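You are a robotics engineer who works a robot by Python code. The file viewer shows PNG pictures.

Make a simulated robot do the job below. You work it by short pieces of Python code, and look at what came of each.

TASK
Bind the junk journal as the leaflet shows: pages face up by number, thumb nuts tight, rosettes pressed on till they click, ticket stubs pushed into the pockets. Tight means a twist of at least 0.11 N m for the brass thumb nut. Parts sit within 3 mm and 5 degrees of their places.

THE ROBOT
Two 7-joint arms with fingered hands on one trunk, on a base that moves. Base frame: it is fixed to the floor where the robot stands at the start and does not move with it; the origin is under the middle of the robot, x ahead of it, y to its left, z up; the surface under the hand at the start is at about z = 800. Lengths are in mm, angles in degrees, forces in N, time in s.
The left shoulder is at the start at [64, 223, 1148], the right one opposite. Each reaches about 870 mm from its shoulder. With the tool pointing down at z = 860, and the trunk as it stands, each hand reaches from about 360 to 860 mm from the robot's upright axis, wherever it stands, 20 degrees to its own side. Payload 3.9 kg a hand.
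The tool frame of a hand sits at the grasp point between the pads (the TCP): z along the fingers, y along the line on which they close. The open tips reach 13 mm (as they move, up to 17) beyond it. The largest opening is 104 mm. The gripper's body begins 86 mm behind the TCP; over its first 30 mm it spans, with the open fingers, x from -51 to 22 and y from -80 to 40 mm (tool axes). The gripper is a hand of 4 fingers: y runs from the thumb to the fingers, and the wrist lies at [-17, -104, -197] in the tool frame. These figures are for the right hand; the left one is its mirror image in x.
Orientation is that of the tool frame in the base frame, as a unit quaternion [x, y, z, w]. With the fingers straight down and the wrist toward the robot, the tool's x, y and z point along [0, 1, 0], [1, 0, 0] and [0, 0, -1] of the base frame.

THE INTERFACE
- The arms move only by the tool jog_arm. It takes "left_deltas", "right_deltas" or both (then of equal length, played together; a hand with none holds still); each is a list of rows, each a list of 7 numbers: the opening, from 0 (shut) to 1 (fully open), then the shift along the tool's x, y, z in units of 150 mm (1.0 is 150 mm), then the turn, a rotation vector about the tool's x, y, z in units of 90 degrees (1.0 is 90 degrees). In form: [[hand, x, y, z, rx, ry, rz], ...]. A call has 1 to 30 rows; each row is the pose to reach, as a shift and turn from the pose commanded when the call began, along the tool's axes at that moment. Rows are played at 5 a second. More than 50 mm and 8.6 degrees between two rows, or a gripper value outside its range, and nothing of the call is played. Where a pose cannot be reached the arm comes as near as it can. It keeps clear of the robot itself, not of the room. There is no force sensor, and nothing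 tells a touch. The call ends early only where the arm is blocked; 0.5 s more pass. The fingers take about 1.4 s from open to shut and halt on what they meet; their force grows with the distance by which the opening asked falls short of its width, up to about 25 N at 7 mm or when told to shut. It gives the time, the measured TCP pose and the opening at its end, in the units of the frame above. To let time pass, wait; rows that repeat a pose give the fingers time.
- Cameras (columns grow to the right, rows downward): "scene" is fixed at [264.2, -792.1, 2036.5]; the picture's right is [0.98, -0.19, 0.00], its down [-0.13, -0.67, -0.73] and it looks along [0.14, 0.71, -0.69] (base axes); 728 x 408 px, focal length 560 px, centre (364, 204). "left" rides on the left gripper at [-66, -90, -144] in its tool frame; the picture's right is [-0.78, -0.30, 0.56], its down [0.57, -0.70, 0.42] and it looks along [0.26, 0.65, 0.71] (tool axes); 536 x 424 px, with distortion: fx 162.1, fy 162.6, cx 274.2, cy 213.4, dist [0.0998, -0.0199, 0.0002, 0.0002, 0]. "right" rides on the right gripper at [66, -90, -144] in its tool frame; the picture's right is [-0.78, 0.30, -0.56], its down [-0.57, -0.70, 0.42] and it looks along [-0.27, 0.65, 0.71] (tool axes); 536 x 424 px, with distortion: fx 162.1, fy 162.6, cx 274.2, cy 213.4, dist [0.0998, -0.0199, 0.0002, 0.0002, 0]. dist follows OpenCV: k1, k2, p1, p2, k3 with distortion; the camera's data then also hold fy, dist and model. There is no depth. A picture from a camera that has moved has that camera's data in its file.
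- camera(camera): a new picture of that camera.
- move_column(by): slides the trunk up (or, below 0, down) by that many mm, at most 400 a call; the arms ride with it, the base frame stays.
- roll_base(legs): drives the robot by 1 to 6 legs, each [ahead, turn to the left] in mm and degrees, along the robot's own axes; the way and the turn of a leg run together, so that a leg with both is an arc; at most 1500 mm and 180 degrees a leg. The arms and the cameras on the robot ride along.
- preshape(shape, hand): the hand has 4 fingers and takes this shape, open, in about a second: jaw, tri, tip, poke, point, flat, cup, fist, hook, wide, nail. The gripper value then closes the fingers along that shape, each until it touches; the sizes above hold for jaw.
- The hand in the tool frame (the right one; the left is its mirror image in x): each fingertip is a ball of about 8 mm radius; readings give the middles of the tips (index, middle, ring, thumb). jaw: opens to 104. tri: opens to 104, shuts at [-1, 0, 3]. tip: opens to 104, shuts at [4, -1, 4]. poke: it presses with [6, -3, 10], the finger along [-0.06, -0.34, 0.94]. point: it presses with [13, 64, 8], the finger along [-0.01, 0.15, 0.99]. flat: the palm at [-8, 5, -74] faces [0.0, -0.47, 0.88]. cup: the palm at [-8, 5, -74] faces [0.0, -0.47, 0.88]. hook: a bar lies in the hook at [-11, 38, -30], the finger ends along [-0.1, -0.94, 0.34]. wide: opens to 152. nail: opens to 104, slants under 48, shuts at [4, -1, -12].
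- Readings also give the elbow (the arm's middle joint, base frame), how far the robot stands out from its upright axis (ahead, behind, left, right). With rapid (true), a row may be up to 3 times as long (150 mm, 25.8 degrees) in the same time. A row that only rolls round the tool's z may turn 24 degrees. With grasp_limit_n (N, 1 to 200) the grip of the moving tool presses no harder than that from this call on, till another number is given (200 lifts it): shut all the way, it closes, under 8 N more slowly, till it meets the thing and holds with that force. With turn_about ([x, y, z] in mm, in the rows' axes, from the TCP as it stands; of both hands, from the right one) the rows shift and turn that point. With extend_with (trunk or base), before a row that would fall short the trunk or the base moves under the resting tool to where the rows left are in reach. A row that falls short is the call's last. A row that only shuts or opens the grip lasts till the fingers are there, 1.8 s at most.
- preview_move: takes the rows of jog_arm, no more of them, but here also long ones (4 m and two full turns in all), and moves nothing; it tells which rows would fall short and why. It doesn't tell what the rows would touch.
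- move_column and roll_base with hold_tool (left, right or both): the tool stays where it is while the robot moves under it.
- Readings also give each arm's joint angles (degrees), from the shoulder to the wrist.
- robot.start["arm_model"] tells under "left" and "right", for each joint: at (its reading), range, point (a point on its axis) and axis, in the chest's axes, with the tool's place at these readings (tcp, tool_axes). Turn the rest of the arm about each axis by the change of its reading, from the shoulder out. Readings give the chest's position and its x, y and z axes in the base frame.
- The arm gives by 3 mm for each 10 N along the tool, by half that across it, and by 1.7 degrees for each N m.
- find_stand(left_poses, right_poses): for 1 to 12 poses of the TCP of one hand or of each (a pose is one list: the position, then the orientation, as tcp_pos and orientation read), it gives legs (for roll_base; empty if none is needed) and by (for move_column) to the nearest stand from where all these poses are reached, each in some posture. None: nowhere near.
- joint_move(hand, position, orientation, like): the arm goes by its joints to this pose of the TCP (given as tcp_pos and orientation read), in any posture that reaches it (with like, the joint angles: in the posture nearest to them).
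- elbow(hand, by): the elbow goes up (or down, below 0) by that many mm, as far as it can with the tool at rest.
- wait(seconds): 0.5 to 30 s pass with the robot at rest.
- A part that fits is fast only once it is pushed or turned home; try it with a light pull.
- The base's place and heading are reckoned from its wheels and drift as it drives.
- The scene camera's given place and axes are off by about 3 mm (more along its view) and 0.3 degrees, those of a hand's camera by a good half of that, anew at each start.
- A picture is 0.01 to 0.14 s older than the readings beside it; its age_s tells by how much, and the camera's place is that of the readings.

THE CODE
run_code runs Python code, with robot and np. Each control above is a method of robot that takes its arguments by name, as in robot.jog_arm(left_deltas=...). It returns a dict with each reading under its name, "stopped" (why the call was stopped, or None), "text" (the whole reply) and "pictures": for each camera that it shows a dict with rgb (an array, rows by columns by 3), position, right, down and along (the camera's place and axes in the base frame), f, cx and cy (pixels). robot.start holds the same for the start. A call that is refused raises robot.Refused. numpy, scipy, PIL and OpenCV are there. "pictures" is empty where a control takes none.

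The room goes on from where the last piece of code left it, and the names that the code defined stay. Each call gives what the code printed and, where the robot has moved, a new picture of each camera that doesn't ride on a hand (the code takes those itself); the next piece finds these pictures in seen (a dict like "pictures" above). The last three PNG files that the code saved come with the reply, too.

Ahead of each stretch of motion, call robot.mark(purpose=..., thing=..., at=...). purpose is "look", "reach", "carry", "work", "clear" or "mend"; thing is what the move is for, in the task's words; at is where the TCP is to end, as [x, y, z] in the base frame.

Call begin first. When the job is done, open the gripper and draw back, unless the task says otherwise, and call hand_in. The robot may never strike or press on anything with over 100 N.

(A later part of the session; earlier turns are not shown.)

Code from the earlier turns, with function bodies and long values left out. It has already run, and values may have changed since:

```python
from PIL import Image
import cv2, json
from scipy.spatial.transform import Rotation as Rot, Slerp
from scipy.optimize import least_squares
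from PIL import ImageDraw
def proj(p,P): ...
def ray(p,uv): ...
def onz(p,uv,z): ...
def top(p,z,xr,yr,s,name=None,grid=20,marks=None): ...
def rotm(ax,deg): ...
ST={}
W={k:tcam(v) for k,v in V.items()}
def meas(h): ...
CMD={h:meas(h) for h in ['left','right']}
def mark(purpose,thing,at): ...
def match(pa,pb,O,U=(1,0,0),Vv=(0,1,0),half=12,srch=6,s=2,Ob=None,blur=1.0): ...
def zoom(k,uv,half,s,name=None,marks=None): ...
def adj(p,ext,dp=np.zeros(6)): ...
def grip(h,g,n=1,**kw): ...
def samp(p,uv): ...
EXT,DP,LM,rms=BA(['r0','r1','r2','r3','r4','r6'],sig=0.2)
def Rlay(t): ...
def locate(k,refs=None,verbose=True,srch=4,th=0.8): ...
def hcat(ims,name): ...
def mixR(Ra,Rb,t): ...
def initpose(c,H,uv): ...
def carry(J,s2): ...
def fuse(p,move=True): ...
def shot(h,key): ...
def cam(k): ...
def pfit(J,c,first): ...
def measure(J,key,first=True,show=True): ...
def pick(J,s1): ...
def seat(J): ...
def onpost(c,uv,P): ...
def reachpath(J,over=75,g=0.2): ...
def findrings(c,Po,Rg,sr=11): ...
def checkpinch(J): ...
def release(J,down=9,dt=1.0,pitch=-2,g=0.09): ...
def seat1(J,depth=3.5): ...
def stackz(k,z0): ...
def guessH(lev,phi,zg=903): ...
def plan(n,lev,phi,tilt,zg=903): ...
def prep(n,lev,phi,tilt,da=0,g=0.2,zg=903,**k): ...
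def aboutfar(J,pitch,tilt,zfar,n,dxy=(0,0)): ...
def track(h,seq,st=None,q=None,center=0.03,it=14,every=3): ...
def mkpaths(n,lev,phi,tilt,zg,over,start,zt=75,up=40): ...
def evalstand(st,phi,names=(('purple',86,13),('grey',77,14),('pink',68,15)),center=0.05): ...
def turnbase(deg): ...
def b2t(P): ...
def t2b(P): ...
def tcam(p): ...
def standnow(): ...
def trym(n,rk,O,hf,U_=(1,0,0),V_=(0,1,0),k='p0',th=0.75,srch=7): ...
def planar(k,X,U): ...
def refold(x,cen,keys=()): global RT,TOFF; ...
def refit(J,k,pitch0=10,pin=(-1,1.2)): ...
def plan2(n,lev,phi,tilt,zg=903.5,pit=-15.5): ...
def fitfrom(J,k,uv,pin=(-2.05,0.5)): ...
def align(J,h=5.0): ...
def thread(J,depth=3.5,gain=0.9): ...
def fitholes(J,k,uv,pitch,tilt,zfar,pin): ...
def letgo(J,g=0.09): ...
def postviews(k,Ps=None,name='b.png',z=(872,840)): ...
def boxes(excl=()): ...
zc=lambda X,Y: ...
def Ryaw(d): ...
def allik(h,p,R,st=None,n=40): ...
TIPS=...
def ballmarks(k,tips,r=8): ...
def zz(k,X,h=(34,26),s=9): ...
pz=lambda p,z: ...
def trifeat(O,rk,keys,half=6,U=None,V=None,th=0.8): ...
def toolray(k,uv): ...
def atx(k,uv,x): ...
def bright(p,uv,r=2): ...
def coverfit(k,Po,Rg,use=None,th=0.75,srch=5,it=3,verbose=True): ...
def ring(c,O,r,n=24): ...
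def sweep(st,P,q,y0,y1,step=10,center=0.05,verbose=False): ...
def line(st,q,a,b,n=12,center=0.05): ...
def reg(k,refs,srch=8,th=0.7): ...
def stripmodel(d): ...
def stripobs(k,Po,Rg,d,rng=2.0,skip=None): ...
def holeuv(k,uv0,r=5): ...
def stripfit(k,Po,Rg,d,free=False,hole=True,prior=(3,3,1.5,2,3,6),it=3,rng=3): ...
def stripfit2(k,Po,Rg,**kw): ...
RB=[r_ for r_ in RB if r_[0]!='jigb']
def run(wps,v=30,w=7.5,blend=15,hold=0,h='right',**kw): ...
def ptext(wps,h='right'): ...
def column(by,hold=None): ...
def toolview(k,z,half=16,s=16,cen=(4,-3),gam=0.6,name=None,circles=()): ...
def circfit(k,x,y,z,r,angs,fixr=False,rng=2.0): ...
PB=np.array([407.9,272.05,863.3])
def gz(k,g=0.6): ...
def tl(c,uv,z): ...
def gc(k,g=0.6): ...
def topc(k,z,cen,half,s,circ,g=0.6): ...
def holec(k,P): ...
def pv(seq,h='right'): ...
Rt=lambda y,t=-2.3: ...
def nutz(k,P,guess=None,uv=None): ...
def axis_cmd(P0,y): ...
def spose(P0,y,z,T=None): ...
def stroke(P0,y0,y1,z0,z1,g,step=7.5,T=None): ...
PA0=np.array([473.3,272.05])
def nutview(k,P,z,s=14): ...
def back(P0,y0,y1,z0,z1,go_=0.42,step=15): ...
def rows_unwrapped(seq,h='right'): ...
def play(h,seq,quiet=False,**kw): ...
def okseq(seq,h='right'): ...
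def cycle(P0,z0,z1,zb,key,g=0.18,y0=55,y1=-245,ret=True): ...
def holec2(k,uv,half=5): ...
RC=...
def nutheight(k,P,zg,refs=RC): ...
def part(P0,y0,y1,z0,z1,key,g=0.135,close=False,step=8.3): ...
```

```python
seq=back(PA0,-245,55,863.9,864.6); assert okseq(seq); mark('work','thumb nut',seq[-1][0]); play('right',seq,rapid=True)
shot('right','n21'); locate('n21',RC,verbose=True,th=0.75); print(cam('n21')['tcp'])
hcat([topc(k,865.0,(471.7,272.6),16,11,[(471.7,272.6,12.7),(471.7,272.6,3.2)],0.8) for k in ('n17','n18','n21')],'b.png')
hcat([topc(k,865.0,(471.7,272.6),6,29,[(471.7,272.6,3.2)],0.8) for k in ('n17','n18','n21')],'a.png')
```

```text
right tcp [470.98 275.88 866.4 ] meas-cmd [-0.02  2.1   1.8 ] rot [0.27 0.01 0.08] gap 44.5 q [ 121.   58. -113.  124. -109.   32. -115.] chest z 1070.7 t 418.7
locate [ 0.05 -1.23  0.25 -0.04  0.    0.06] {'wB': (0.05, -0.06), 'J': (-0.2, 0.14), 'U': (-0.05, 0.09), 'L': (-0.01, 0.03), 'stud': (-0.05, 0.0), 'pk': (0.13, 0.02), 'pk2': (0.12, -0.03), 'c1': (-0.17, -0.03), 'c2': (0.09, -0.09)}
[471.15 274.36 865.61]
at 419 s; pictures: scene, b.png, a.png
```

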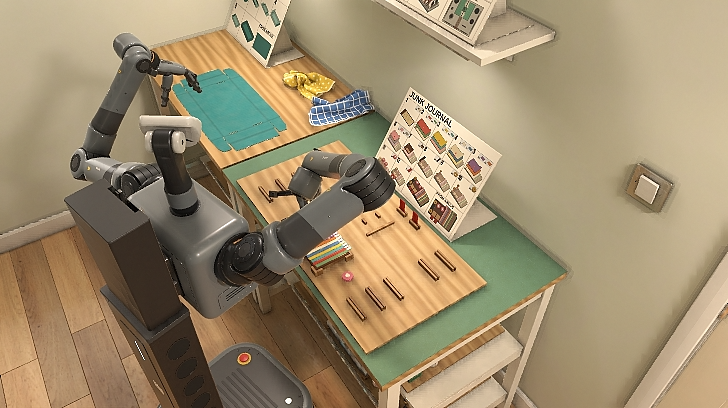

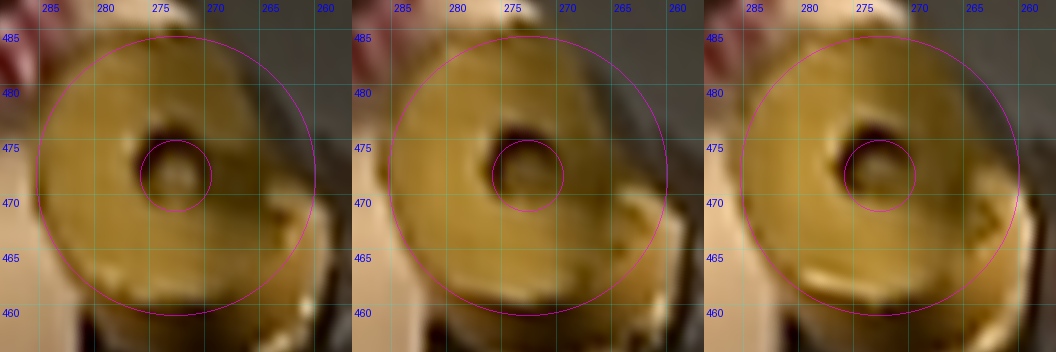

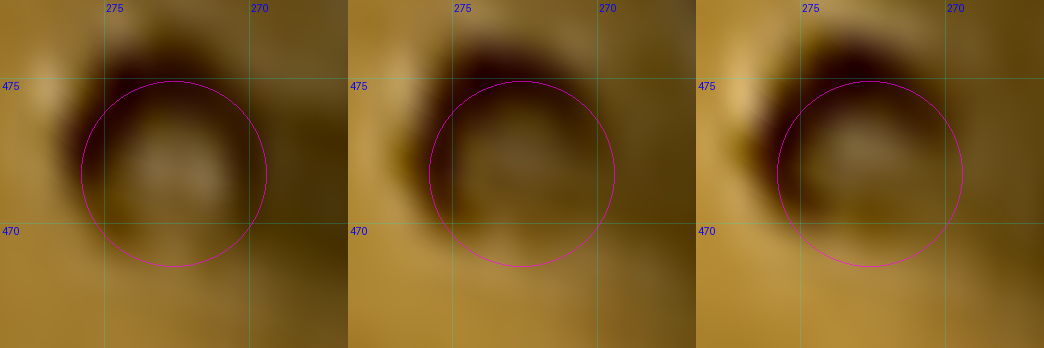

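```python
p,R=spose(PA0,55,865.0)
mark('work','thumb nut',spose(PA0,25,865)[0])
play('right',[(p,R,0.30),(p,R,0.08)])
shot('right','n22'); TIPS['n22']=ST['right_fingertips']; print(TIPS['n22'])
play('right',stroke(PA0,55,40,865,864.6,0.08,6))
shot('right','n23'); TIPS['n23']=ST['right_fingertips']; print(TIPS['n23'])
for k in ('n22','n23'): locate(k,RC,verbose=False,th=0.75); print(k,DP[k],cam(k)['tcp'],np.degrees(np.arctan2(cam(k)['R'][1,1],cam(k)['R'][0,1])))
hcat([topc(k,866.2,(471.7,272.6),18,10,[],0.7) for k in ('n21','n22','n23')],'b.png')
hcat([zoom(gz(k),(268,248),(26,30),10) for k in ('n22','n23')],'a.png')
```

```text
right tcp [470.53 275.85 865.9 ] meas-cmd [-0.47  2.06  0.9 ] rot [ 0.18  0.07 -0.28] gap 18.3 q [ 121.   58. -113.  124. -109.   32. -115.] chest z 1070.6 t 420.4
[[7.4, 13.2, 3.3], [-11.3, 15.8, 3.8], [-30.5, -7.6, -55.9], [-0.3, -17.1, 2.1]]
right tcp [470.69 276.22 865.2 ] meas-cmd [-0.84  1.9   0.6 ] rot [0.17 0.13 0.05] gap 14.9 q [ 121.   53. -109.  126. -114.   45.  -94.] chest z 1070.7 t 421.7
[[7.8, 11.8, 3.2], [-11.3, 15.8, 3.8], [-30.1, -4.3, -63.2], [-1.8, -17.9, 1.7]]
n22 [ 1.1  -0.96  0.03 -0.02 -0.01  0.09] [470.61 274.49 865.24] 54.87259821430959
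n23 [-0.31  0.18  0.34 -0.01  0.01  0.27] [469.83 276.44 865.4 ] 40.35768205739886
at 422 s; pictures: scene, b.png, a.png
```

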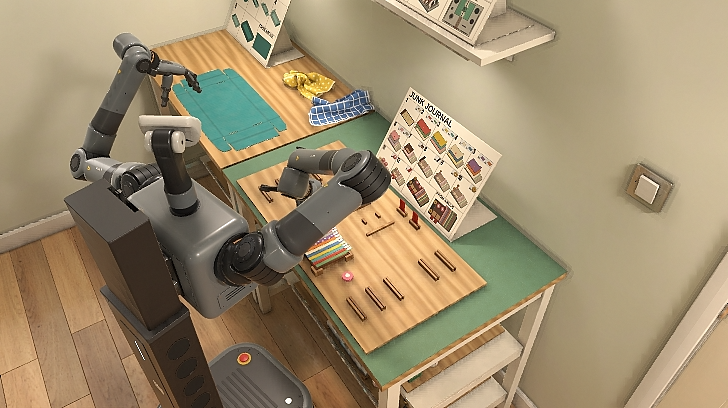

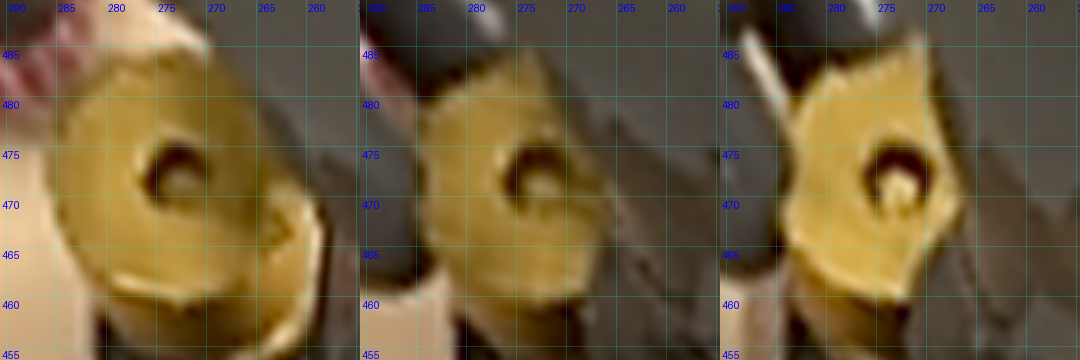

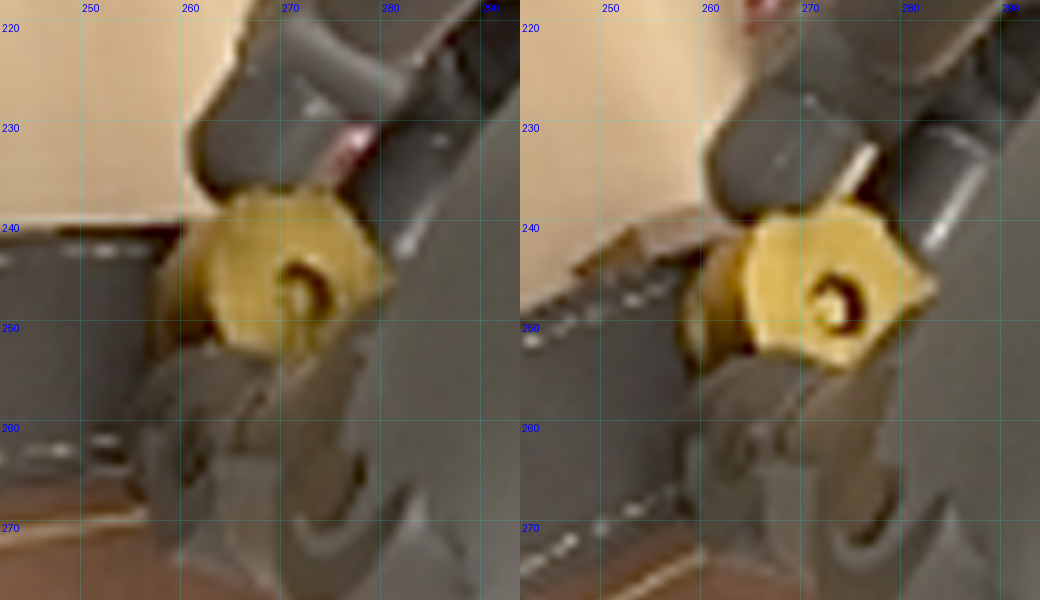

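```python
play('right',stroke(PA0,40,25,864.6,864.5,0.08,6))
shot('right','n24'); TIPS['n24']=ST['right_fingertips']; print(TIPS['n24'])
p,R=CMD['right']; mark('clear','thumb nut',pz(p,890))
grip('right',0.36)
shot('right','n25')
def relpose(ka,kb,pts):
    ca=adj(W[ka],EXT); X=[];U=[]
    A=cv2.cvtColor(W[ka]['rgb'].astype(np.uint8),cv2.COLOR_RGB2GRAY); B=cv2.cvtColor(W[kb]['rgb'].astype(np.uint8),cv2.COLOR_RGB2GRAY)
    A=cv2.GaussianBlur(A,(0,0),0.8);B=cv2.GaussianBlur(B,(0,0),0.8)
    m=np.full(A.shape,255,np.uint8); cv2.fillPoly(m,[np.array([[245,300],[245,200],[300,160],[400,170],[536,190],[536,424],[400,424],[380,310]])],0); m[:8]=0;m[-8:]=0;m[:,:8]=0;m[:,-8:]=0
    P=cv2.goodFeaturesToTrack(A,400,0.01,6,mask=m); Q,s,e=cv2.calcOpticalFlowPyrLK(A,B,P,None,winSize=(13,13),maxLevel=2,criteria=(3,50,0.001))
    out=[]
    for p_,q_,ok in zip(P[:,0],Q[:,0],s[:,0]):
        if not ok: continue
        d=ray(ca,p_)
        if d[2]>-0.15: continue
        Xb=onz(ca,p_,815)
        if Xb[0]<335: Xb=onz(ca,p_,100); kind='floor'
        elif 370<Xb[0]<540 and 40<Xb[1]<310: Xb=onz(ca,p_,845); kind='book'
        elif Xb[0]>790: continue
        else: kind='table'
        out.append((kind,Xb,q_))
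    res={}
    for name,kinds in (('static',('floor','table')),('book',('book',))):
        X=np.array([o[1] for o in out if o[0] in kinds]); U=np.array([o[2] for o in out if o[0] in kinds])
        s_=least_squares(lambda x:(proj(adj(W[ka],EXT,x),X)-U).ravel(),np.zeros(6),loss='soft_l1',f_scale=0.08); dp=s_.x
        t=dp[:3]+np.cross(np.radians(dp[3:]),W[ka]['tcp']-W[ka]['position'])
        print(name,len(X),'tcp shift',t.round(2),'rot',np.round(dp[3:],3).tolist(),'res',np.median(np.abs(s_.fun)).round(3))
relpose('n24','n25',None)
for k in ('n24','n25'): locate(k,RC,verbose=False,th=0.7)
hcat([topc(k,866.2,(471.7,272.6),18,10,[],0.7) for k in ('n21','n24','n25')],'b.png')
```

```text
right tcp [469.86 278.94 865.8 ] meas-cmd [-2.32  4.23  1.3 ] rot [ 0.29 -0.07 -0.  ] gap 14.8 q [ 122.   48. -107.  124. -112.   57.  -79.] chest z 1069.9 t 423.0
[[7.8, 10.5, 2.4], [-11.3, 15.8, 3.8], [-30.2, -3.6, -63.2], [5.8, -12.3, 1.2]]
right tcp [471.29 275.32 865.6 ] meas-cmd [-0.89  0.62  1.1 ] rot [ 0.29 -0.07 -0.  ] gap 37.0 q [ 122.   48. -107.  124. -112.   57.  -79.] chest z 1070.3 t 424.5
[[8.9, 27.7, 3.9], [-11.1, 25.6, 3.9], [-29.5, -6.5, -55.3], [-0.2, -28.2, 3.5]]
static 63 tcp shift [ 0.96 -2.88 -0.31] rot [-0.004, 0.006, -0.091] res 0.412
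book 92 tcp shift [ 0.71 -2.54  0.9 ] rot [0.343, -0.169, -0.115] res 0.22
at 425 s; pictures: scene, b.png
```

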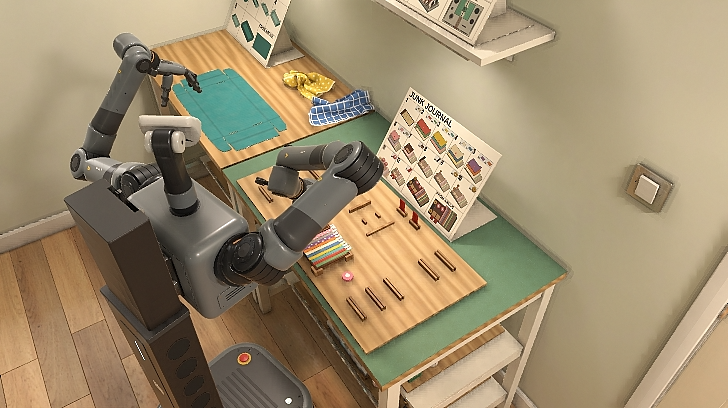

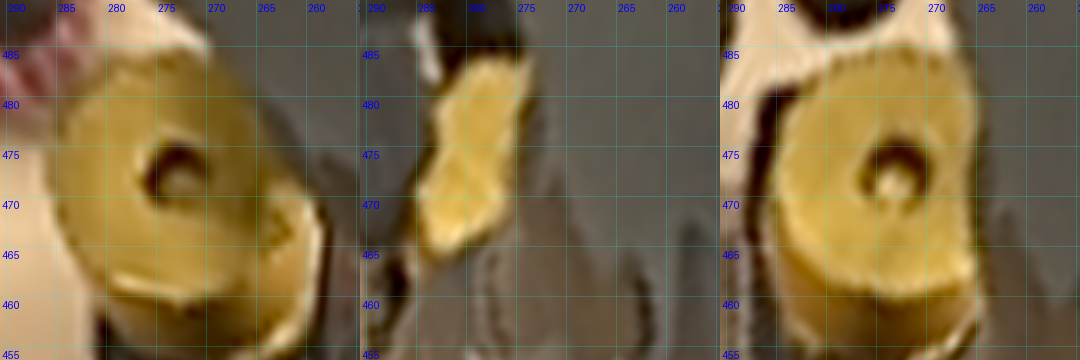

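```python
def polar(k,P,z,name=None,g=0.7,r0=9,r1=16,s=5):
    c=gc(k,g); th=np.radians(np.arange(90,300,0.25)); rr=np.arange(r1,r0,-1/28)
    X=np.stack([P[0]+rr[:,None]*np.cos(th),P[1]+rr[:,None]*np.sin(th),np.full((len(rr),len(th)),z)],-1)
    uv=proj(c,X).astype(np.float32); I=Image.fromarray(cv2.remap(c['rgb'].astype(np.uint8),uv[...,0],uv[...,1],cv2.INTER_CUBIC)); d=ImageDraw.Draw(I,'RGBA')
    for a in range(90,300,15): d.line([((a-90)*4,0),((a-90)*4,I.height)],fill=(0,255,255,60)); d.text(((a-90)*4+2,2),str(a),fill=(0,0,255,255))
    d.text((2,180),k,fill=(255,0,0,255)); return I
def vcat(ims,name):
    I=Image.new('RGB',(max(i.width for i in ims),sum(i.height for i in ims))); y=0
    for i in ims: I.paste(i,(0,y)); y+=i.height
    I.save(name)
vcat([polar(k,(471.9,272.7),866.2) for k in ('n18','n21','n22','n23','n25')],'a.png')
hcat([topc(k,866.2,(468,274),12,22,[],0.7) for k in ('n22','n23')],'b.png')
```

```text
at 425 s; pictures: a.png, b.png
```

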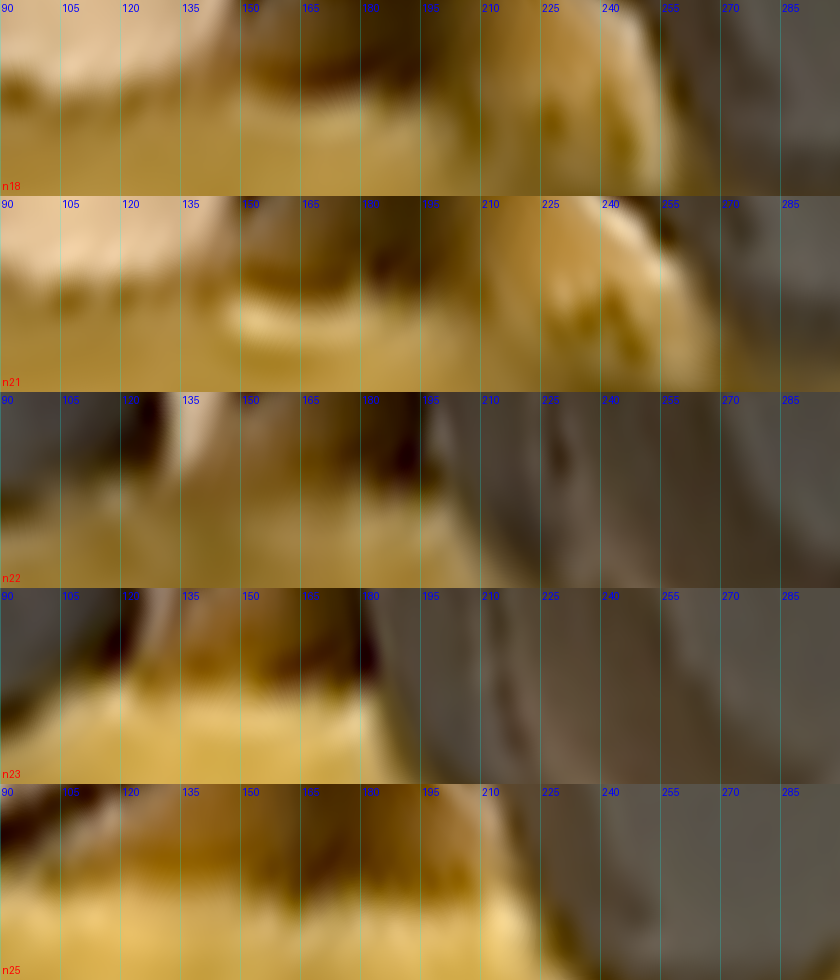

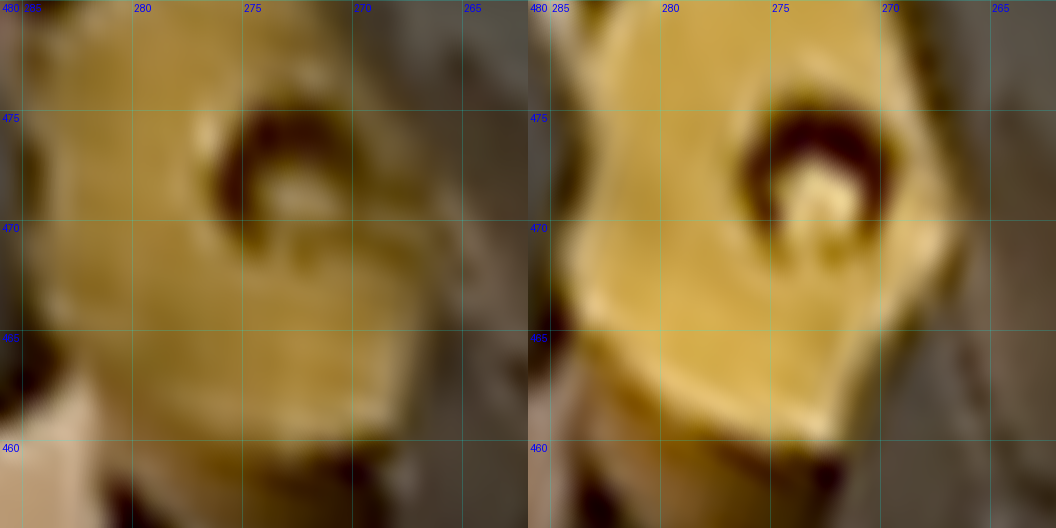

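```python
def relpose(ka,kb,verbose=True):
    ca=adj(W[ka],EXT)
    A=cv2.cvtColor(W[ka]['rgb'].astype(np.uint8),cv2.COLOR_RGB2GRAY); B=cv2.cvtColor(W[kb]['rgb'].astype(np.uint8),cv2.COLOR_RGB2GRAY)
    nz=lambda I:np.clip(128+45*(cv2.GaussianBlur(I.astype(np.float32),(0,0),0.9)-cv2.GaussianBlur(I.astype(np.float32),(0,0),6))/(np.sqrt(cv2.GaussianBlur((I.astype(np.float32)-cv2.GaussianBlur(I.astype(np.float32),(0,0),6))**2,(0,0),8))+4),0,255).astype(np.uint8)
    m=np.full(A.shape,255,np.uint8); cv2.fillPoly(m,[np.array([[240,305],[240,200],[295,155],[400,165],[536,185],[536,424],[395,424],[375,315]])],0); m[:10]=0;m[-10:]=0;m[:,:10]=0;m[:,-10:]=0
    P=cv2.goodFeaturesToTrack(cv2.GaussianBlur(A,(0,0),1),300,0.02,6,mask=m); Q,s,e=cv2.calcOpticalFlowPyrLK(nz(A),nz(B),P,None,winSize=(15,15),maxLevel=1,criteria=(3,50,0.001))
    out=[]
    for p_,q_,ok in zip(P[:,0],Q[:,0],s[:,0]):
        if not ok: continue
        d=ray(ca,p_)
        if d[2]>-0.1: out.append(('far',ca['position']+1500*d,q_)); continue
        Xb=onz(ca,p_,815)
        if Xb[0]<335: Xb=onz(ca,p_,100); kind='far'; Xb=ca['position']+d*min(2000,np.linalg.norm(Xb-ca['position']))
        elif 370<Xb[0]<540 and 40<Xb[1]<310: Xb=onz(ca,p_,845); kind='book'
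        elif Xb[0]>800: Xb=ca['position']+d*(800-ca['position'][0])/d[0]; kind='table'
        else: kind='table'
        out.append((kind,Xb,q_))
    for name,kinds in (('static',('far','table')),('book',('book',))):
        X=np.array([o[1] for o in out if o[0] in kinds]); U=np.array([o[2] for o in out if o[0] in kinds])
        if len(X)<8: continue
        s_=least_squares(lambda x:(proj(adj(W[ka],EXT,x),X)-U).ravel(),np.zeros(6),loss='cauchy',f_scale=0.1); dp=s_.x
        t=dp[:3]+np.cross(np.radians(dp[3:]),W[ka]['tcp']-W[ka]['position'])
        print(ka,kb,name,len(X),'tcp shift',t.round(2),'rot',np.round(dp[3:],3).tolist(),'res',np.median(np.abs(s_.fun)).round(3))
for k in ('n11e','n14e','n15e','n17e','n18e','n20'): relpose('n16e',k)
relpose('n24','n25'); relpose('n21','n22')
```

```text
n16e n11e static 79 tcp shift [-1.29  0.73  2.15] rot [0.244, -0.235, 0.28] res 0.121
n16e n11e book 158 tcp shift [-1.93  0.57  1.8 ] rot [0.25, -0.173, 0.686] res 0.044
n16e n14e static 79 tcp shift [-0.46 -0.24  2.01] rot [0.182, -0.159, 0.354] res 0.123
n16e n14e book 158 tcp shift [-0.47 -0.45  1.9 ] rot [0.096, -0.127, 0.367] res 0.044
n16e n15e static 79 tcp shift [-1.97 -0.38  1.6 ] rot [0.098, -0.18, 0.421] res 0.111
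n16e n15e book 158 tcp shift [-2.32 -0.82  1.56] rot [0.111, -0.19, 0.74] res 0.058
n16e n17e static 79 tcp shift [-1.49  0.64 -0.06] rot [0.014, -0.146, 0.446] res 0.06
n16e n17e book 158 tcp shift [-2.62  0.05 -0.05] rot [0.041, -0.154, 0.816] res 0.052
n16e n18e static 79 tcp shift [-1.26  0.26 -1.16] rot [-0.057, -0.022, 0.485] res 0.102
n16e n18e book 158 tcp shift [-1.27 -0.24 -1.25] rot [-0.069, -0.02, 0.717] res 0.057
n16e n20 static 79 tcp shift [-0.17  1.12 -1.71] rot [0.048, -0.155, 0.346] res 0.109
n16e n20 book 158 tcp shift [ 0.02  0.54 -1.88] rot [0.058, -0.152, 0.625] res 0.076
n24 n25 static 169 tcp shift [-0.6  -1.36  0.27] rot [-0.062, 0.005, -0.296] res 0.071
n24 n25 book 68 tcp shift [ 0.75 -2.45  0.65] rot [0.194, -0.02, -0.117] res 0.055
n21 n22 static 109 tcp shift [-0.35  0.16 -0.37] rot [-0.014, 0.174, -0.228] res 0.043
n21 n22 book 92 tcp shift [-0.55  0.15 -0.36] rot [-0.067, 0.163, -0.225] res 0.04
at 425 s; pictures: none, as the robot has not moved
```

```python
def autorefs(k,region,z=820,n=40,half=9):
    c=cam(k); A=cv2.GaussianBlur(cv2.cvtColor(W[k]['rgb'].astype(np.uint8),cv2.COLOR_RGB2GRAY),(0,0),1)
    m=np.full(A.shape,255,np.uint8); cv2.fillPoly(m,[np.array([[240,305],[240,200],[295,155],[400,165],[536,185],[536,424],[395,424],[375,315]])],0)
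    P=cv2.goodFeaturesToTrack(A,400,0.02,7,mask=m)[:,0]; out=[]
    for p_ in P:
        if ray(c,p_)[2]>-0.25: continue
        X=onz(c,p_,z)
        if region(X): out.append(('f%d'%len(out),k,X,half))
    return out[:n]
RS=autorefs('n21',lambda X:355<X[0]<760 and -200<X[1]<570 and not(360<X[0]<560 and 20<X[1]<335),z=818,half=12)
print([r[2][:2].round().tolist() for r in RS])
def absyaw(k,refs):
    c=adj(W[k],EXT); X=[];U=[]
    for n,rk,O,hf in refs:
        m=match(cam(rk),c,O,half=hf,srch=6,s=2,blur=0.8)
        if m and m[1]>0.8: X.append(O);U.append(m[0])
    X=np.array(X);U=np.array(U)
    s_=least_squares(lambda x:np.r_[(proj(adj(W[k],EXT,x),X)-U).ravel(),0.1*x/np.array([2,2,1.5,.15,.15,2])],np.zeros(6),loss='cauchy',f_scale=0.15); dp=s_.x
    R=Rot.from_rotvec(np.radians(dp[3:])).as_matrix()@W[k]['R']; t=W[k]['tcp']+dp[:3]+np.cross(np.radians(dp[3:]),W[k]['tcp']-W[k]['position'])
    print(k,len(X),'pos err',(t-W[k]['cmd'][0]).round(2),'rot err',np.degrees(Rot.from_matrix(R@W[k]['cmd'][1].T).as_rotvec()).round(2),'res',np.median(np.abs(s_.fun)).round(2))
for k in ('n11','n12','n13','n18','n21','n22','n23','n24','n25'): absyaw(k,RS)
```

```text
[[590.0, 489.0], [656.0, 162.0], [582.0, 118.0], [530.0, 493.0], [606.0, 162.0], [597.0, 181.0], [468.0, 493.0], [472.0, 418.0], [411.0, 419.0], [676.0, 124.0], [419.0, 414.0], [475.0, 405.0], [578.0, 126.0], [416.0, 494.0], [406.0, 488.0], [365.0, 557.0], [405.0, 407.0], [635.0, 121.0], [512.0, 553.0]]
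n11 19 pos err [0.19 0.62 0.84] rot err [ 0.54 -0.34  0.01] res 0.07
n12 19 pos err [-0.24  0.07 -0.15] rot err [ 0.13  0.13 -0.19] res 0.06
n13 9 pos err [-2.11  0.44  2.68] rot err [ 0.32  0.1  -0.07] res 0.14
n18 19 pos err [0.01 1.44 0.94] rot err [ 0.09 -0.06  0.04] res 0.03
n21 19 pos err [0.15 0.57 1.04] rot err [ 0.21 -0.04  0.11] res 0.03
n22 19 pos err [-0.33  0.61  0.29] rot err [ 0.21  0.12 -0.11] res 0.04
n23 18 pos err [-1.47  2.23  0.97] rot err [ 0.06 -0.01 -0.01] res 0.08
n24 13 pos err [-1.96  3.39  1.8 ] rot err [ 0.17  0.3  -0.17] res 0.09
n25 13 pos err [-1.38  0.45  1.45] rot err [ 0.2   0.14 -0.26] res 0.08
at 425 s; pictures: none, as the robot has not moved
```

```python
c=cam('n25'); print('nut in tool',c['R'].T@(np.array([471.9,272.7,863.0])-c['tcp']))
cur=c['R'].T@(np.array([471.9,272.7,863.0])-c['tcp'])
p,R=CMD['right']; p1=p+R@np.array([cur[0]+0.3,cur[1]-0.2,0]); p1[2]=864.9
mark('work','thumb nut',p1)
play('right',[(p1,R,0.30),(p1,R,0.125)])
shot('right','n26'); print(ST['right_fingertips'])
piv=p1+R@np.array([-0.3,5.0,4.0])
def about(piv,p,R,deg): Rz=rotm([0,0,1],deg); return piv+Rz@(p-piv),Rz@R
play('right',[about(piv,p1,R,-d)+(0.125,) for d in (4,9,13)])
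shot('right','n27'); print(ST['right_fingertips'])
hcat([zoom(gz(k),(268,248),(22,26),8) for k in ('n25','n26','n27')],'a.png')
```

```text
nut in tool [-3.14 -0.67  2.44]
right tcp [471.82 274.24 865.2 ] meas-cmd [-0.77  2.48  0.3 ] rot [ 0.29  0.09 -0.  ] gap 16.8 q [ 122.   48. -107.  125. -112.   57.  -79.] chest z 1070.3 t 426.6
[[8.2, 15.6, 3.5], [-11.2, 15.7, 3.0], [-29.5, -5.8, -62.9], [-0.5, -18.5, 2.3]]
right tcp [472.6  274.57 866.7 ] meas-cmd [0.32 1.68 1.8 ] rot [ 0.12 -0.08  0.17] gap 18.1 q [ 123.   43. -105.  122. -108.   66.  -68.] chest z 1070.3 t 427.7
[[8.1, 15.2, 4.0], [-10.9, 17.5, 4.1], [-30.0, -5.5, -64.1], [0.3, -16.4, 1.9]]
at 428 s; pictures: scene, a.png
```

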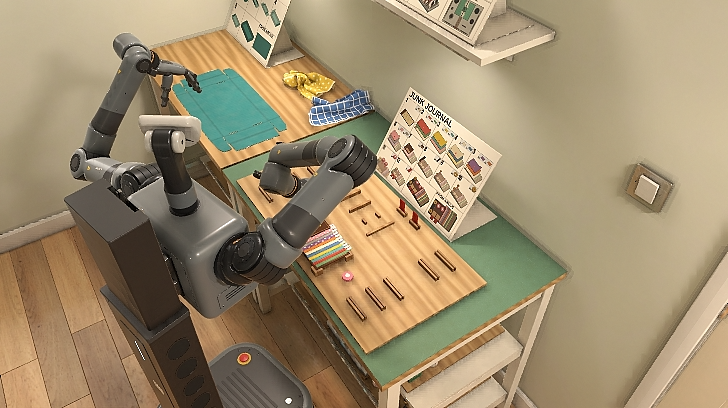

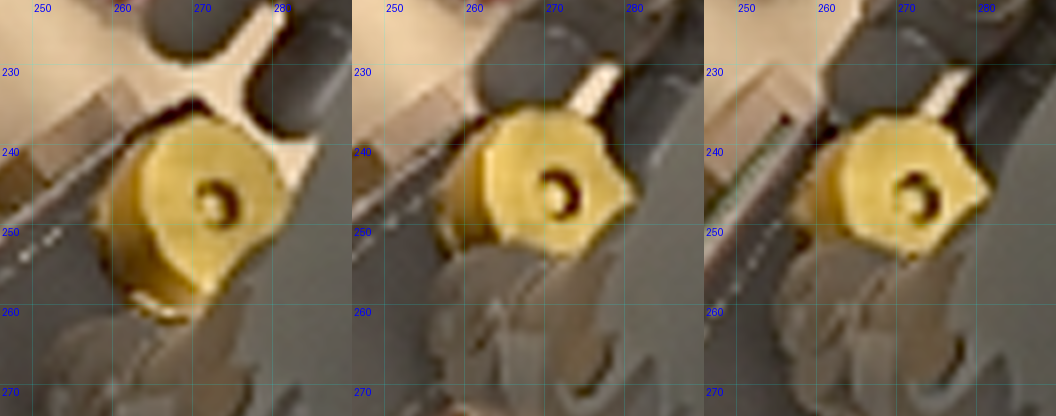

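```python
shot('right','n27b')
grip('right',0.36)
shot('right','n28')
relpose('n27','n27b'); relpose('n27','n28'); relpose('n27b','n28'); relpose('n25','n26')
for k in ('n26','n27','n28'): locate(k,RC,verbose=False,th=0.7)
vcat([polar(k,(471.9,272.7),866.2) for k in ('n25','n26','n27','n28')],'a.png')
hcat([topc(k,866.2,(471.7,272.6),16,16,[],0.9) for k in ('n25','n28')],'b.png')
```

```text
right tcp [471.72 273.2  867.8 ] meas-cmd [-0.56  0.31  2.9 ] rot [ 0.04 -0.16  0.11] gap 37.7 q [ 123.   43. -106.  122. -108.   66.  -68.] chest z 1070.3 t 429.1
[[9.0, 27.3, 3.9], [-11.2, 25.9, 4.5], [-30.0, -7.1, -55.7], [-0.5, -26.8, 3.2]]
n27 n27b static 200 tcp shift [-0.    0.   -0.01] rot [-0.0, -0.001, -0.0] res 0.005
n27 n27b book 54 tcp shift [-0. -0.  0.] rot [0.003, 0.003, 0.0] res 0.007
n27 n28 static 200 tcp shift [-0.13 -0.77  0.09] rot [-0.082, 0.015, -0.085] res 0.054
n27 n28 book 54 tcp shift [ 0.28 -1.48  1.22] rot [0.351, -0.023, 0.028] res 0.05
n27b n28 static 199 tcp shift [-0.15 -0.8   0.09] rot [-0.082, 0.015, -0.083] res 0.06
n27b n28 book 55 tcp shift [ 0.27 -1.48  1.24] rot [0.356, -0.037, 0.031] res 0.054
n25 n26 static 164 tcp shift [-1.68 -0.89  0.44] rot [-0.021, 0.041, -0.08] res 0.056
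n25 n26 book 71 tcp shift [ 0.03 -2.13  0.52] rot [0.119, 0.111, 0.169] res 0.059
at 429 s; pictures: scene, a.png, b.png
```

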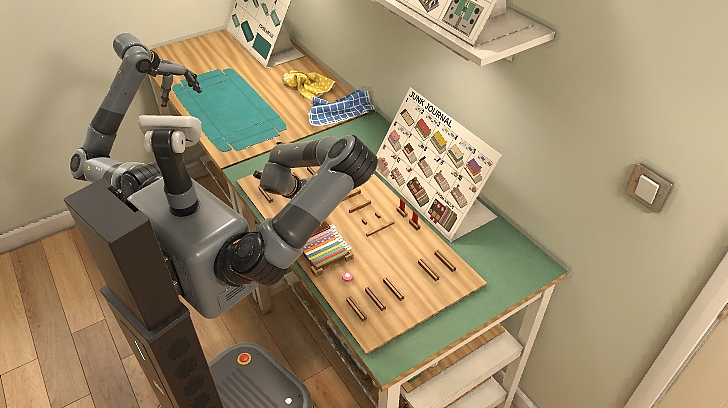

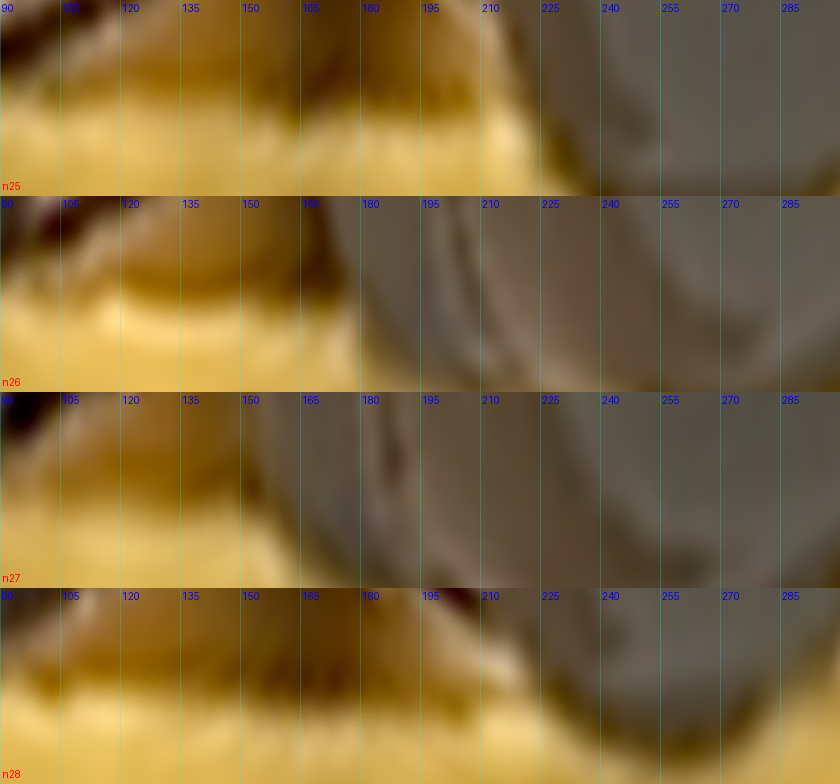

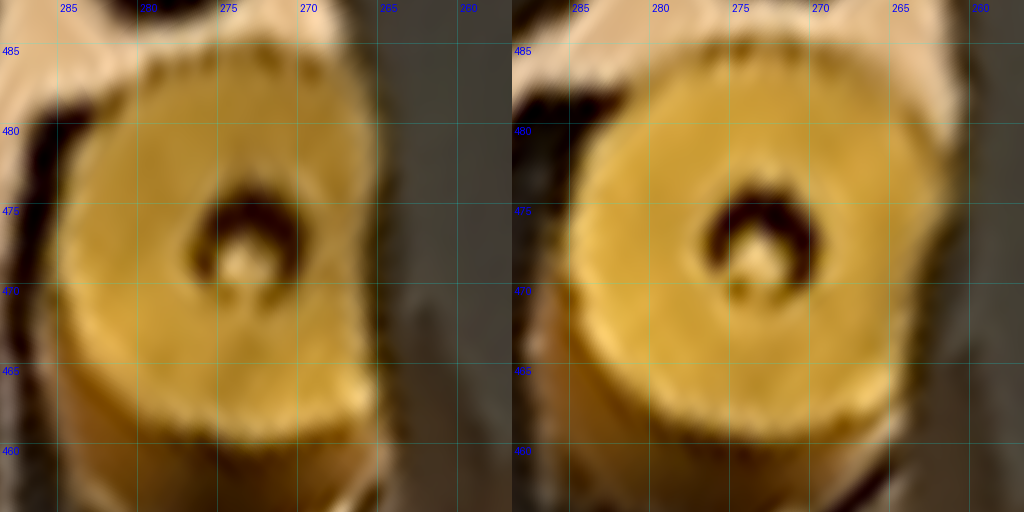

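```python
def edgeprof(k,P,z,angs_,r0=10.3,r1=15,ch=None):
    c=cam(k); rr=np.arange(r0,r1,0.05); out=[]
    for a in np.radians(angs_):
        X=np.c_[P[0]+rr*np.cos(a),P[1]+rr*np.sin(a),np.full(len(rr),z)]
        pr=samp(c,proj(c,X)); 
        i0=pr[:12].mean(0); i1=pr[-12:].mean(0); d=i1-i0; t=(pr-i0)@d/(d@d)
        out.append((r0+0.05*np.sum(1-np.clip(t,0,1)),np.linalg.norm(d)))
    return np.array(out)
def polyphase(k,P,z,ranges,plot=None):
    A=np.concatenate([np.arange(a,b,1.5) for a,b in ranges]); E=edgeprof(k,P,z,A); r=E[:,0]; a=np.radians(A)
    cols=[np.cos(12*a),np.sin(12*a)]
    for lo,hi in ranges:
        m=((A>=lo)&(A<hi)).astype(float); u=(A-(lo+hi)/2)/60; cols+=[m,m*u,m*u*u]
    M=np.array(cols).T; x=np.linalg.lstsq(M,r,rcond=None)[0]
    print(k,'corner at %.1f (mod 30) amp %.2f rms %.2f'%(np.degrees(np.arctan2(x[1],x[0]))/12%30,np.hypot(x[0],x[1]),np.std(r-M@x)),'contrast',E[:,1].mean().round())
    return A,r-M[:,2:]@x[2:]
I=Image.new('RGB',(1000,700),'white'); d=ImageDraw.Draw(I)
jobs=[('n25',[(-20,45),(130,205)]),('n28',[(-50,42),(125,200)]),('n21',[(50,140),(150,200)]),('n18',[(50,140),(150,200)]),('n17',[(50,140),(150,200)]),('n23',[(125,180)]),('n22',[(150,198)])]
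for j,(k,rg) in enumerate(jobs):
    A,r=polyphase(k,(472.4,272.9),866.2,rg); y0=50+j*95; d.text((2,y0),k,fill='red')
    for a,v in zip(A,r): d.ellipse([200+a*3.6-2,y0-v*80-2,200+a*3.6+2,y0-v*80+2],fill='black')
for a in range(-30,211,30): d.line([(200+a*3.6,0),(200+a*3.6,700)],fill=(0,200,255)); d.text((202+a*3.6,2),str(a),fill='blue')
I.save('a.png')
```

```text
n25 corner at 20.1 (mod 30) amp 0.06 rms 0.29 contrast 136.0
n28 corner at 4.9 (mod 30) amp 0.09 rms 0.09 contrast 127.0
n21 corner at 26.7 (mod 30) amp 0.19 rms 0.29 contrast 109.0
n18 corner at 28.2 (mod 30) amp 0.18 rms 0.32 contrast 105.0
n17 corner at 26.1 (mod 30) amp 0.24 rms 0.45 contrast 96.0
n23 corner at 0.2 (mod 30) amp 0.18 rms 0.15 contrast 165.0
n22 corner at 28.3 (mod 30) amp 0.29 rms 0.20 contrast 99.0
at 429 s; pictures: a.png
```

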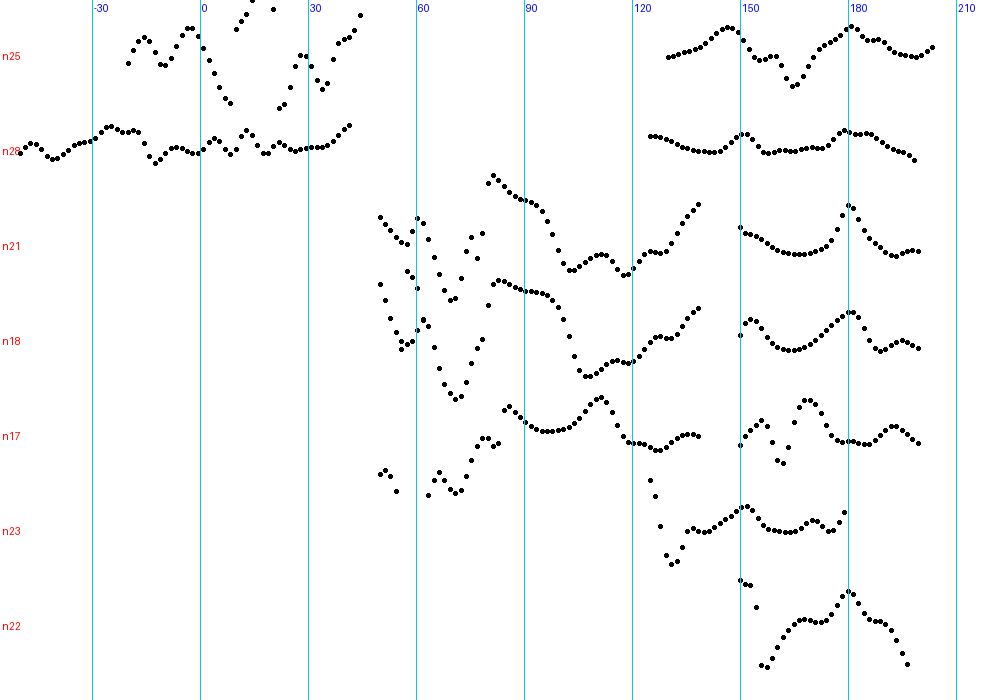

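```python
Nn1=np.array([612.2,314.3,821.0])
Hn0=np.array([-1.2,0.7,4.1])
pn=Nn1-Rt(14)@Hn0-np.array([0,0.7,0])
mark('reach','second thumb nut',pz(pn,825))
p0,R0=CMD['right']
wps=[(pz(p0,888),R0,0.33),(pz(pn,880),Rt(14),0.33),(pz(pn,845),Rt(14),0.33)]
run(wps,v=30,blend=18,hold=1)
shot('right','m1'); TIPS['m1']=ST['right_fingertips']; print(TIPS['m1'])
c=cam('m1'); print(c['tcp'])
Image.fromarray(W['m1']['rgb'].astype(np.uint8)).resize((1072,848),Image.BICUBIC).save('a.png')
topc('m1',823.3,Nn1[:2],34,13,[(Nn1[0],Nn1[1],12.7),(Nn1[0],Nn1[1],3.3)],0.8).save('b.png')
```

```text
right tcp [611.82 315.18 845.4 ] meas-cmd [0.75 0.63 0.4 ] rot [ 0.11  0.23 -0.04] gap 35.3 q [ 112.   39. -108.   94. -107.   54.  -92.] chest z 1069.5 t 431.0
[[8.8, 24.9, 4.0], [-11.4, 25.1, 3.5], [-31.1, -6.4, -53.8], [0.3, -26.4, 3.3]]
[610.95 315.4  845.5 ]
at 431 s; pictures: scene, a.png, b.png
```

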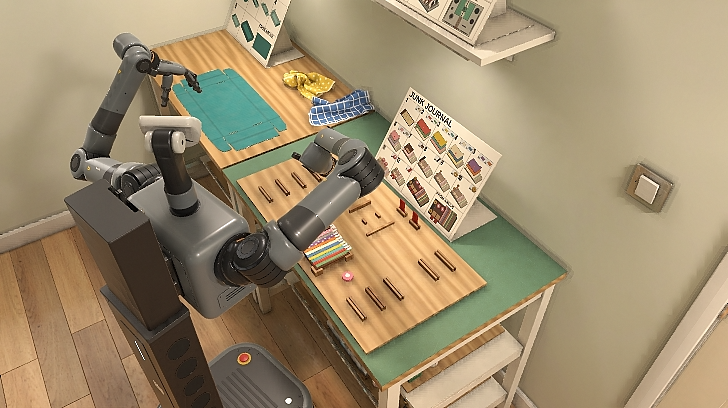

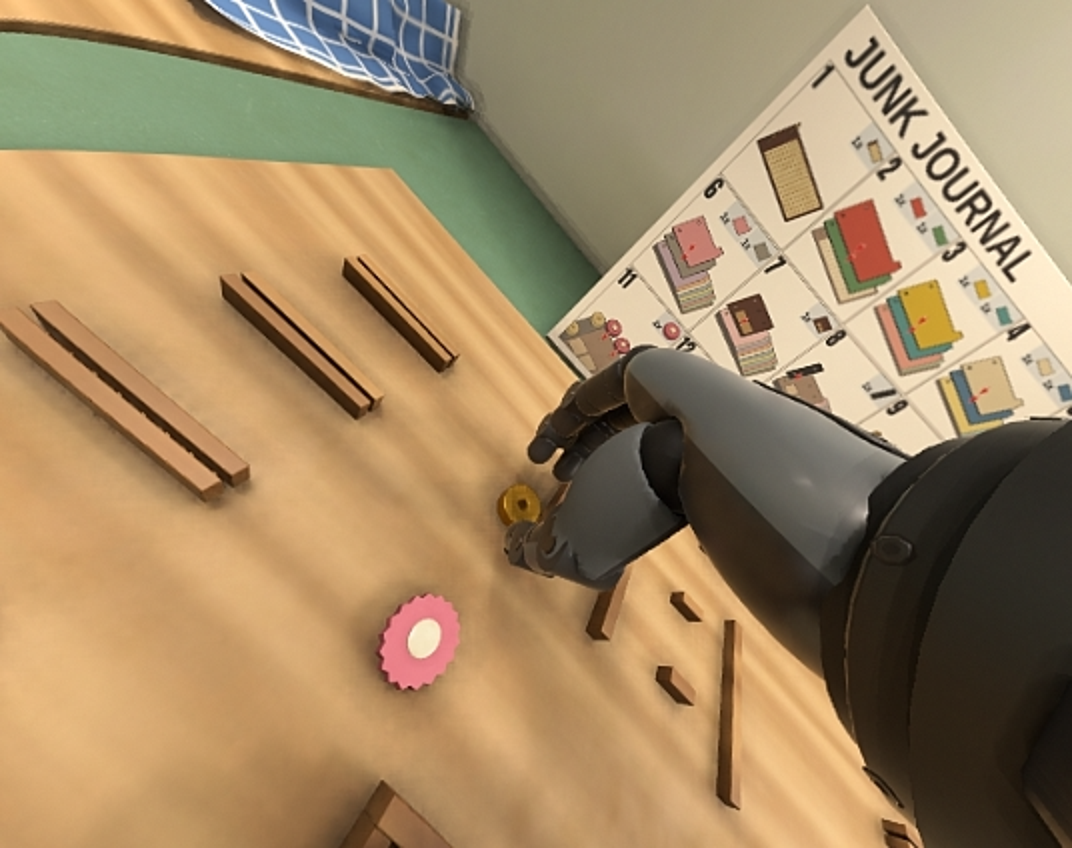

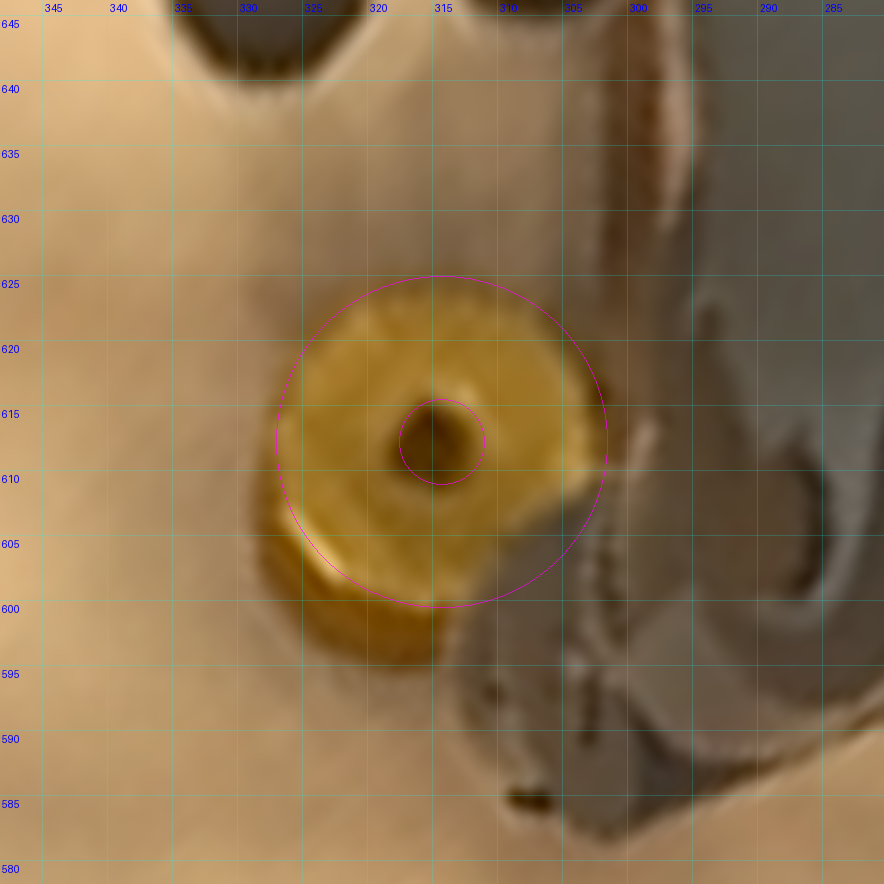

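```python
p0,R0=CMD['right']; pn=p0+[0,0.1,0]
seq=[(pz(pn,z),R0,0.33) for z in (837,830,826,824.9,824.9)]
assert okseq(seq); play('right',seq)
shot('right','m2'); t=np.array(ST['right_fingertips']); print(t)
c=cam('m2'); print('nut in tool',c['R'].T@(onz(c,holec2('m2',np.array([271.6,246.5])),823.3)-c['tcp']))
assert abs(meas('right')[0][2]-825.6)<2.0
grip('right',0.14)
shot('right','m3')
mark('carry','second thumb nut',pz(PB,872))
play('right',[(pz(pn,z),R0,0.14) for z in (829,838,850,858)])
shot('right','m4'); TIPS['m4']=ST['right_fingertips']; print(TIPS['m4'])
hcat([zoom(gz(k,0.7),(269,247),(17,17),10) for k in ('m2','m3','m4')],'b.png')
for k in ('m3','m4'): print(k,tl(cam(k),holec2(k,np.array([271.3,247.])),2.0))
```

```text
right tcp [611.21 315.54 826.1 ] meas-cmd [0.14 0.89 1.2 ] rot [ 0.11  0.23 -0.04] gap 35.3 q [ 111.   38. -109.   94. -109.   54.  -89.] chest z 1069.5 t 432.1
[[  8.8  24.9   4. ]
 [-11.4  25.1   3.5]
 [-31.1  -6.4 -53.8]
 [  0.3 -26.4   3.3]]
nut in tool [-0.73  0.38  2.84]
right tcp [611.25 315.64 825.8 ] meas-cmd [0.18 0.98 0.9 ] rot [ 0.11  0.23 -0.04] gap 19.4 q [ 111.   38. -109.   94. -109.   54.  -89.] chest z 1069.5 t 433.4
[[8.2, 14.8, 2.6], [-10.7, 16.5, 2.9], [-30.4, -7.2, -59.0], [-0.4, -16.5, 1.9]]
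right tcp [610.44 315.75 858.8 ] meas-cmd [-0.64  1.1   0.8 ] rot [ 0.11  0.23 -0.04] gap 14.4 q [ 114.   40. -108.   95. -105.   54.  -92.] chest z 1069.3 t 434.7
[[7.7, 11.9, 2.7], [-10.9, 14.3, 3.5], [-29.8, -5.1, -63.0], [0.1, -14.0, 2.2]]
m3 [-3.04 -0.41  2.  ]
m4 [-0.57 -6.54  2.  ]
at 435 s; pictures: scene, b.png
```

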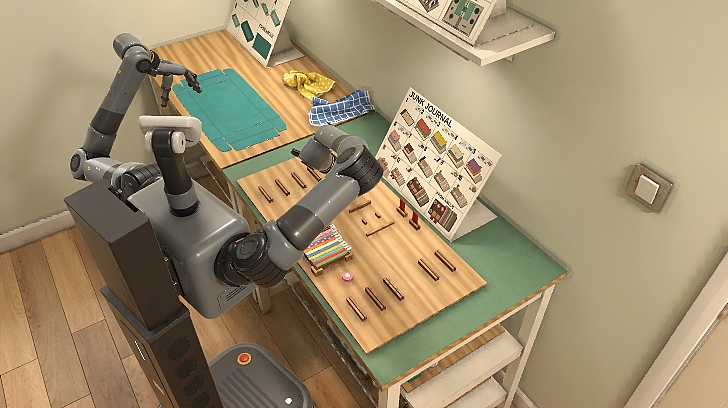

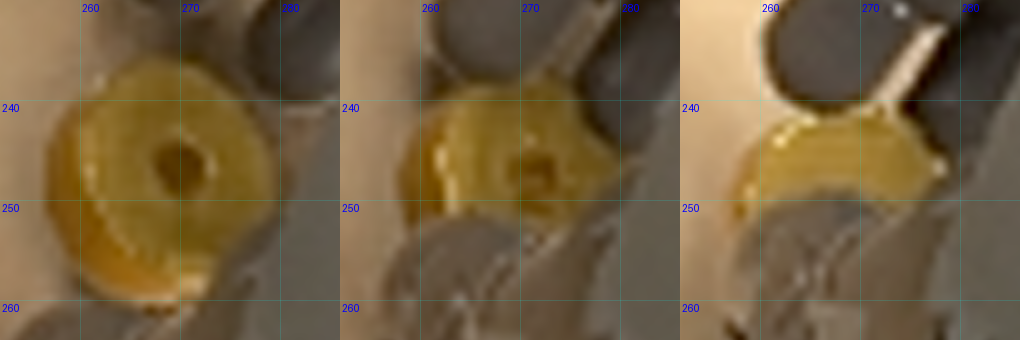

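```python
shot('right','m5'); print(ST['right_fingertips'])
zoom(gz('m5',0.7),(266,250),(26,26),18,'a.png',marks=ballmarks('m5',[ST['right_fingertips'][i] for i in (0,1,3)],7))
shot('scene','s42'); Image.fromarray(W['m5']['rgb'].astype(np.uint8)).resize((1072,848),Image.BICUBIC).save('b.png')
zoom('s42',(330,185),(40,30),12,'c.png')
```

```text
[[7.7, 11.9, 2.7], [-10.9, 14.3, 3.5], [-29.8, -5.1, -63.0], [0.1, -14.0, 2.2]]
at 435 s; pictures: a.png, b.png, c.png
```

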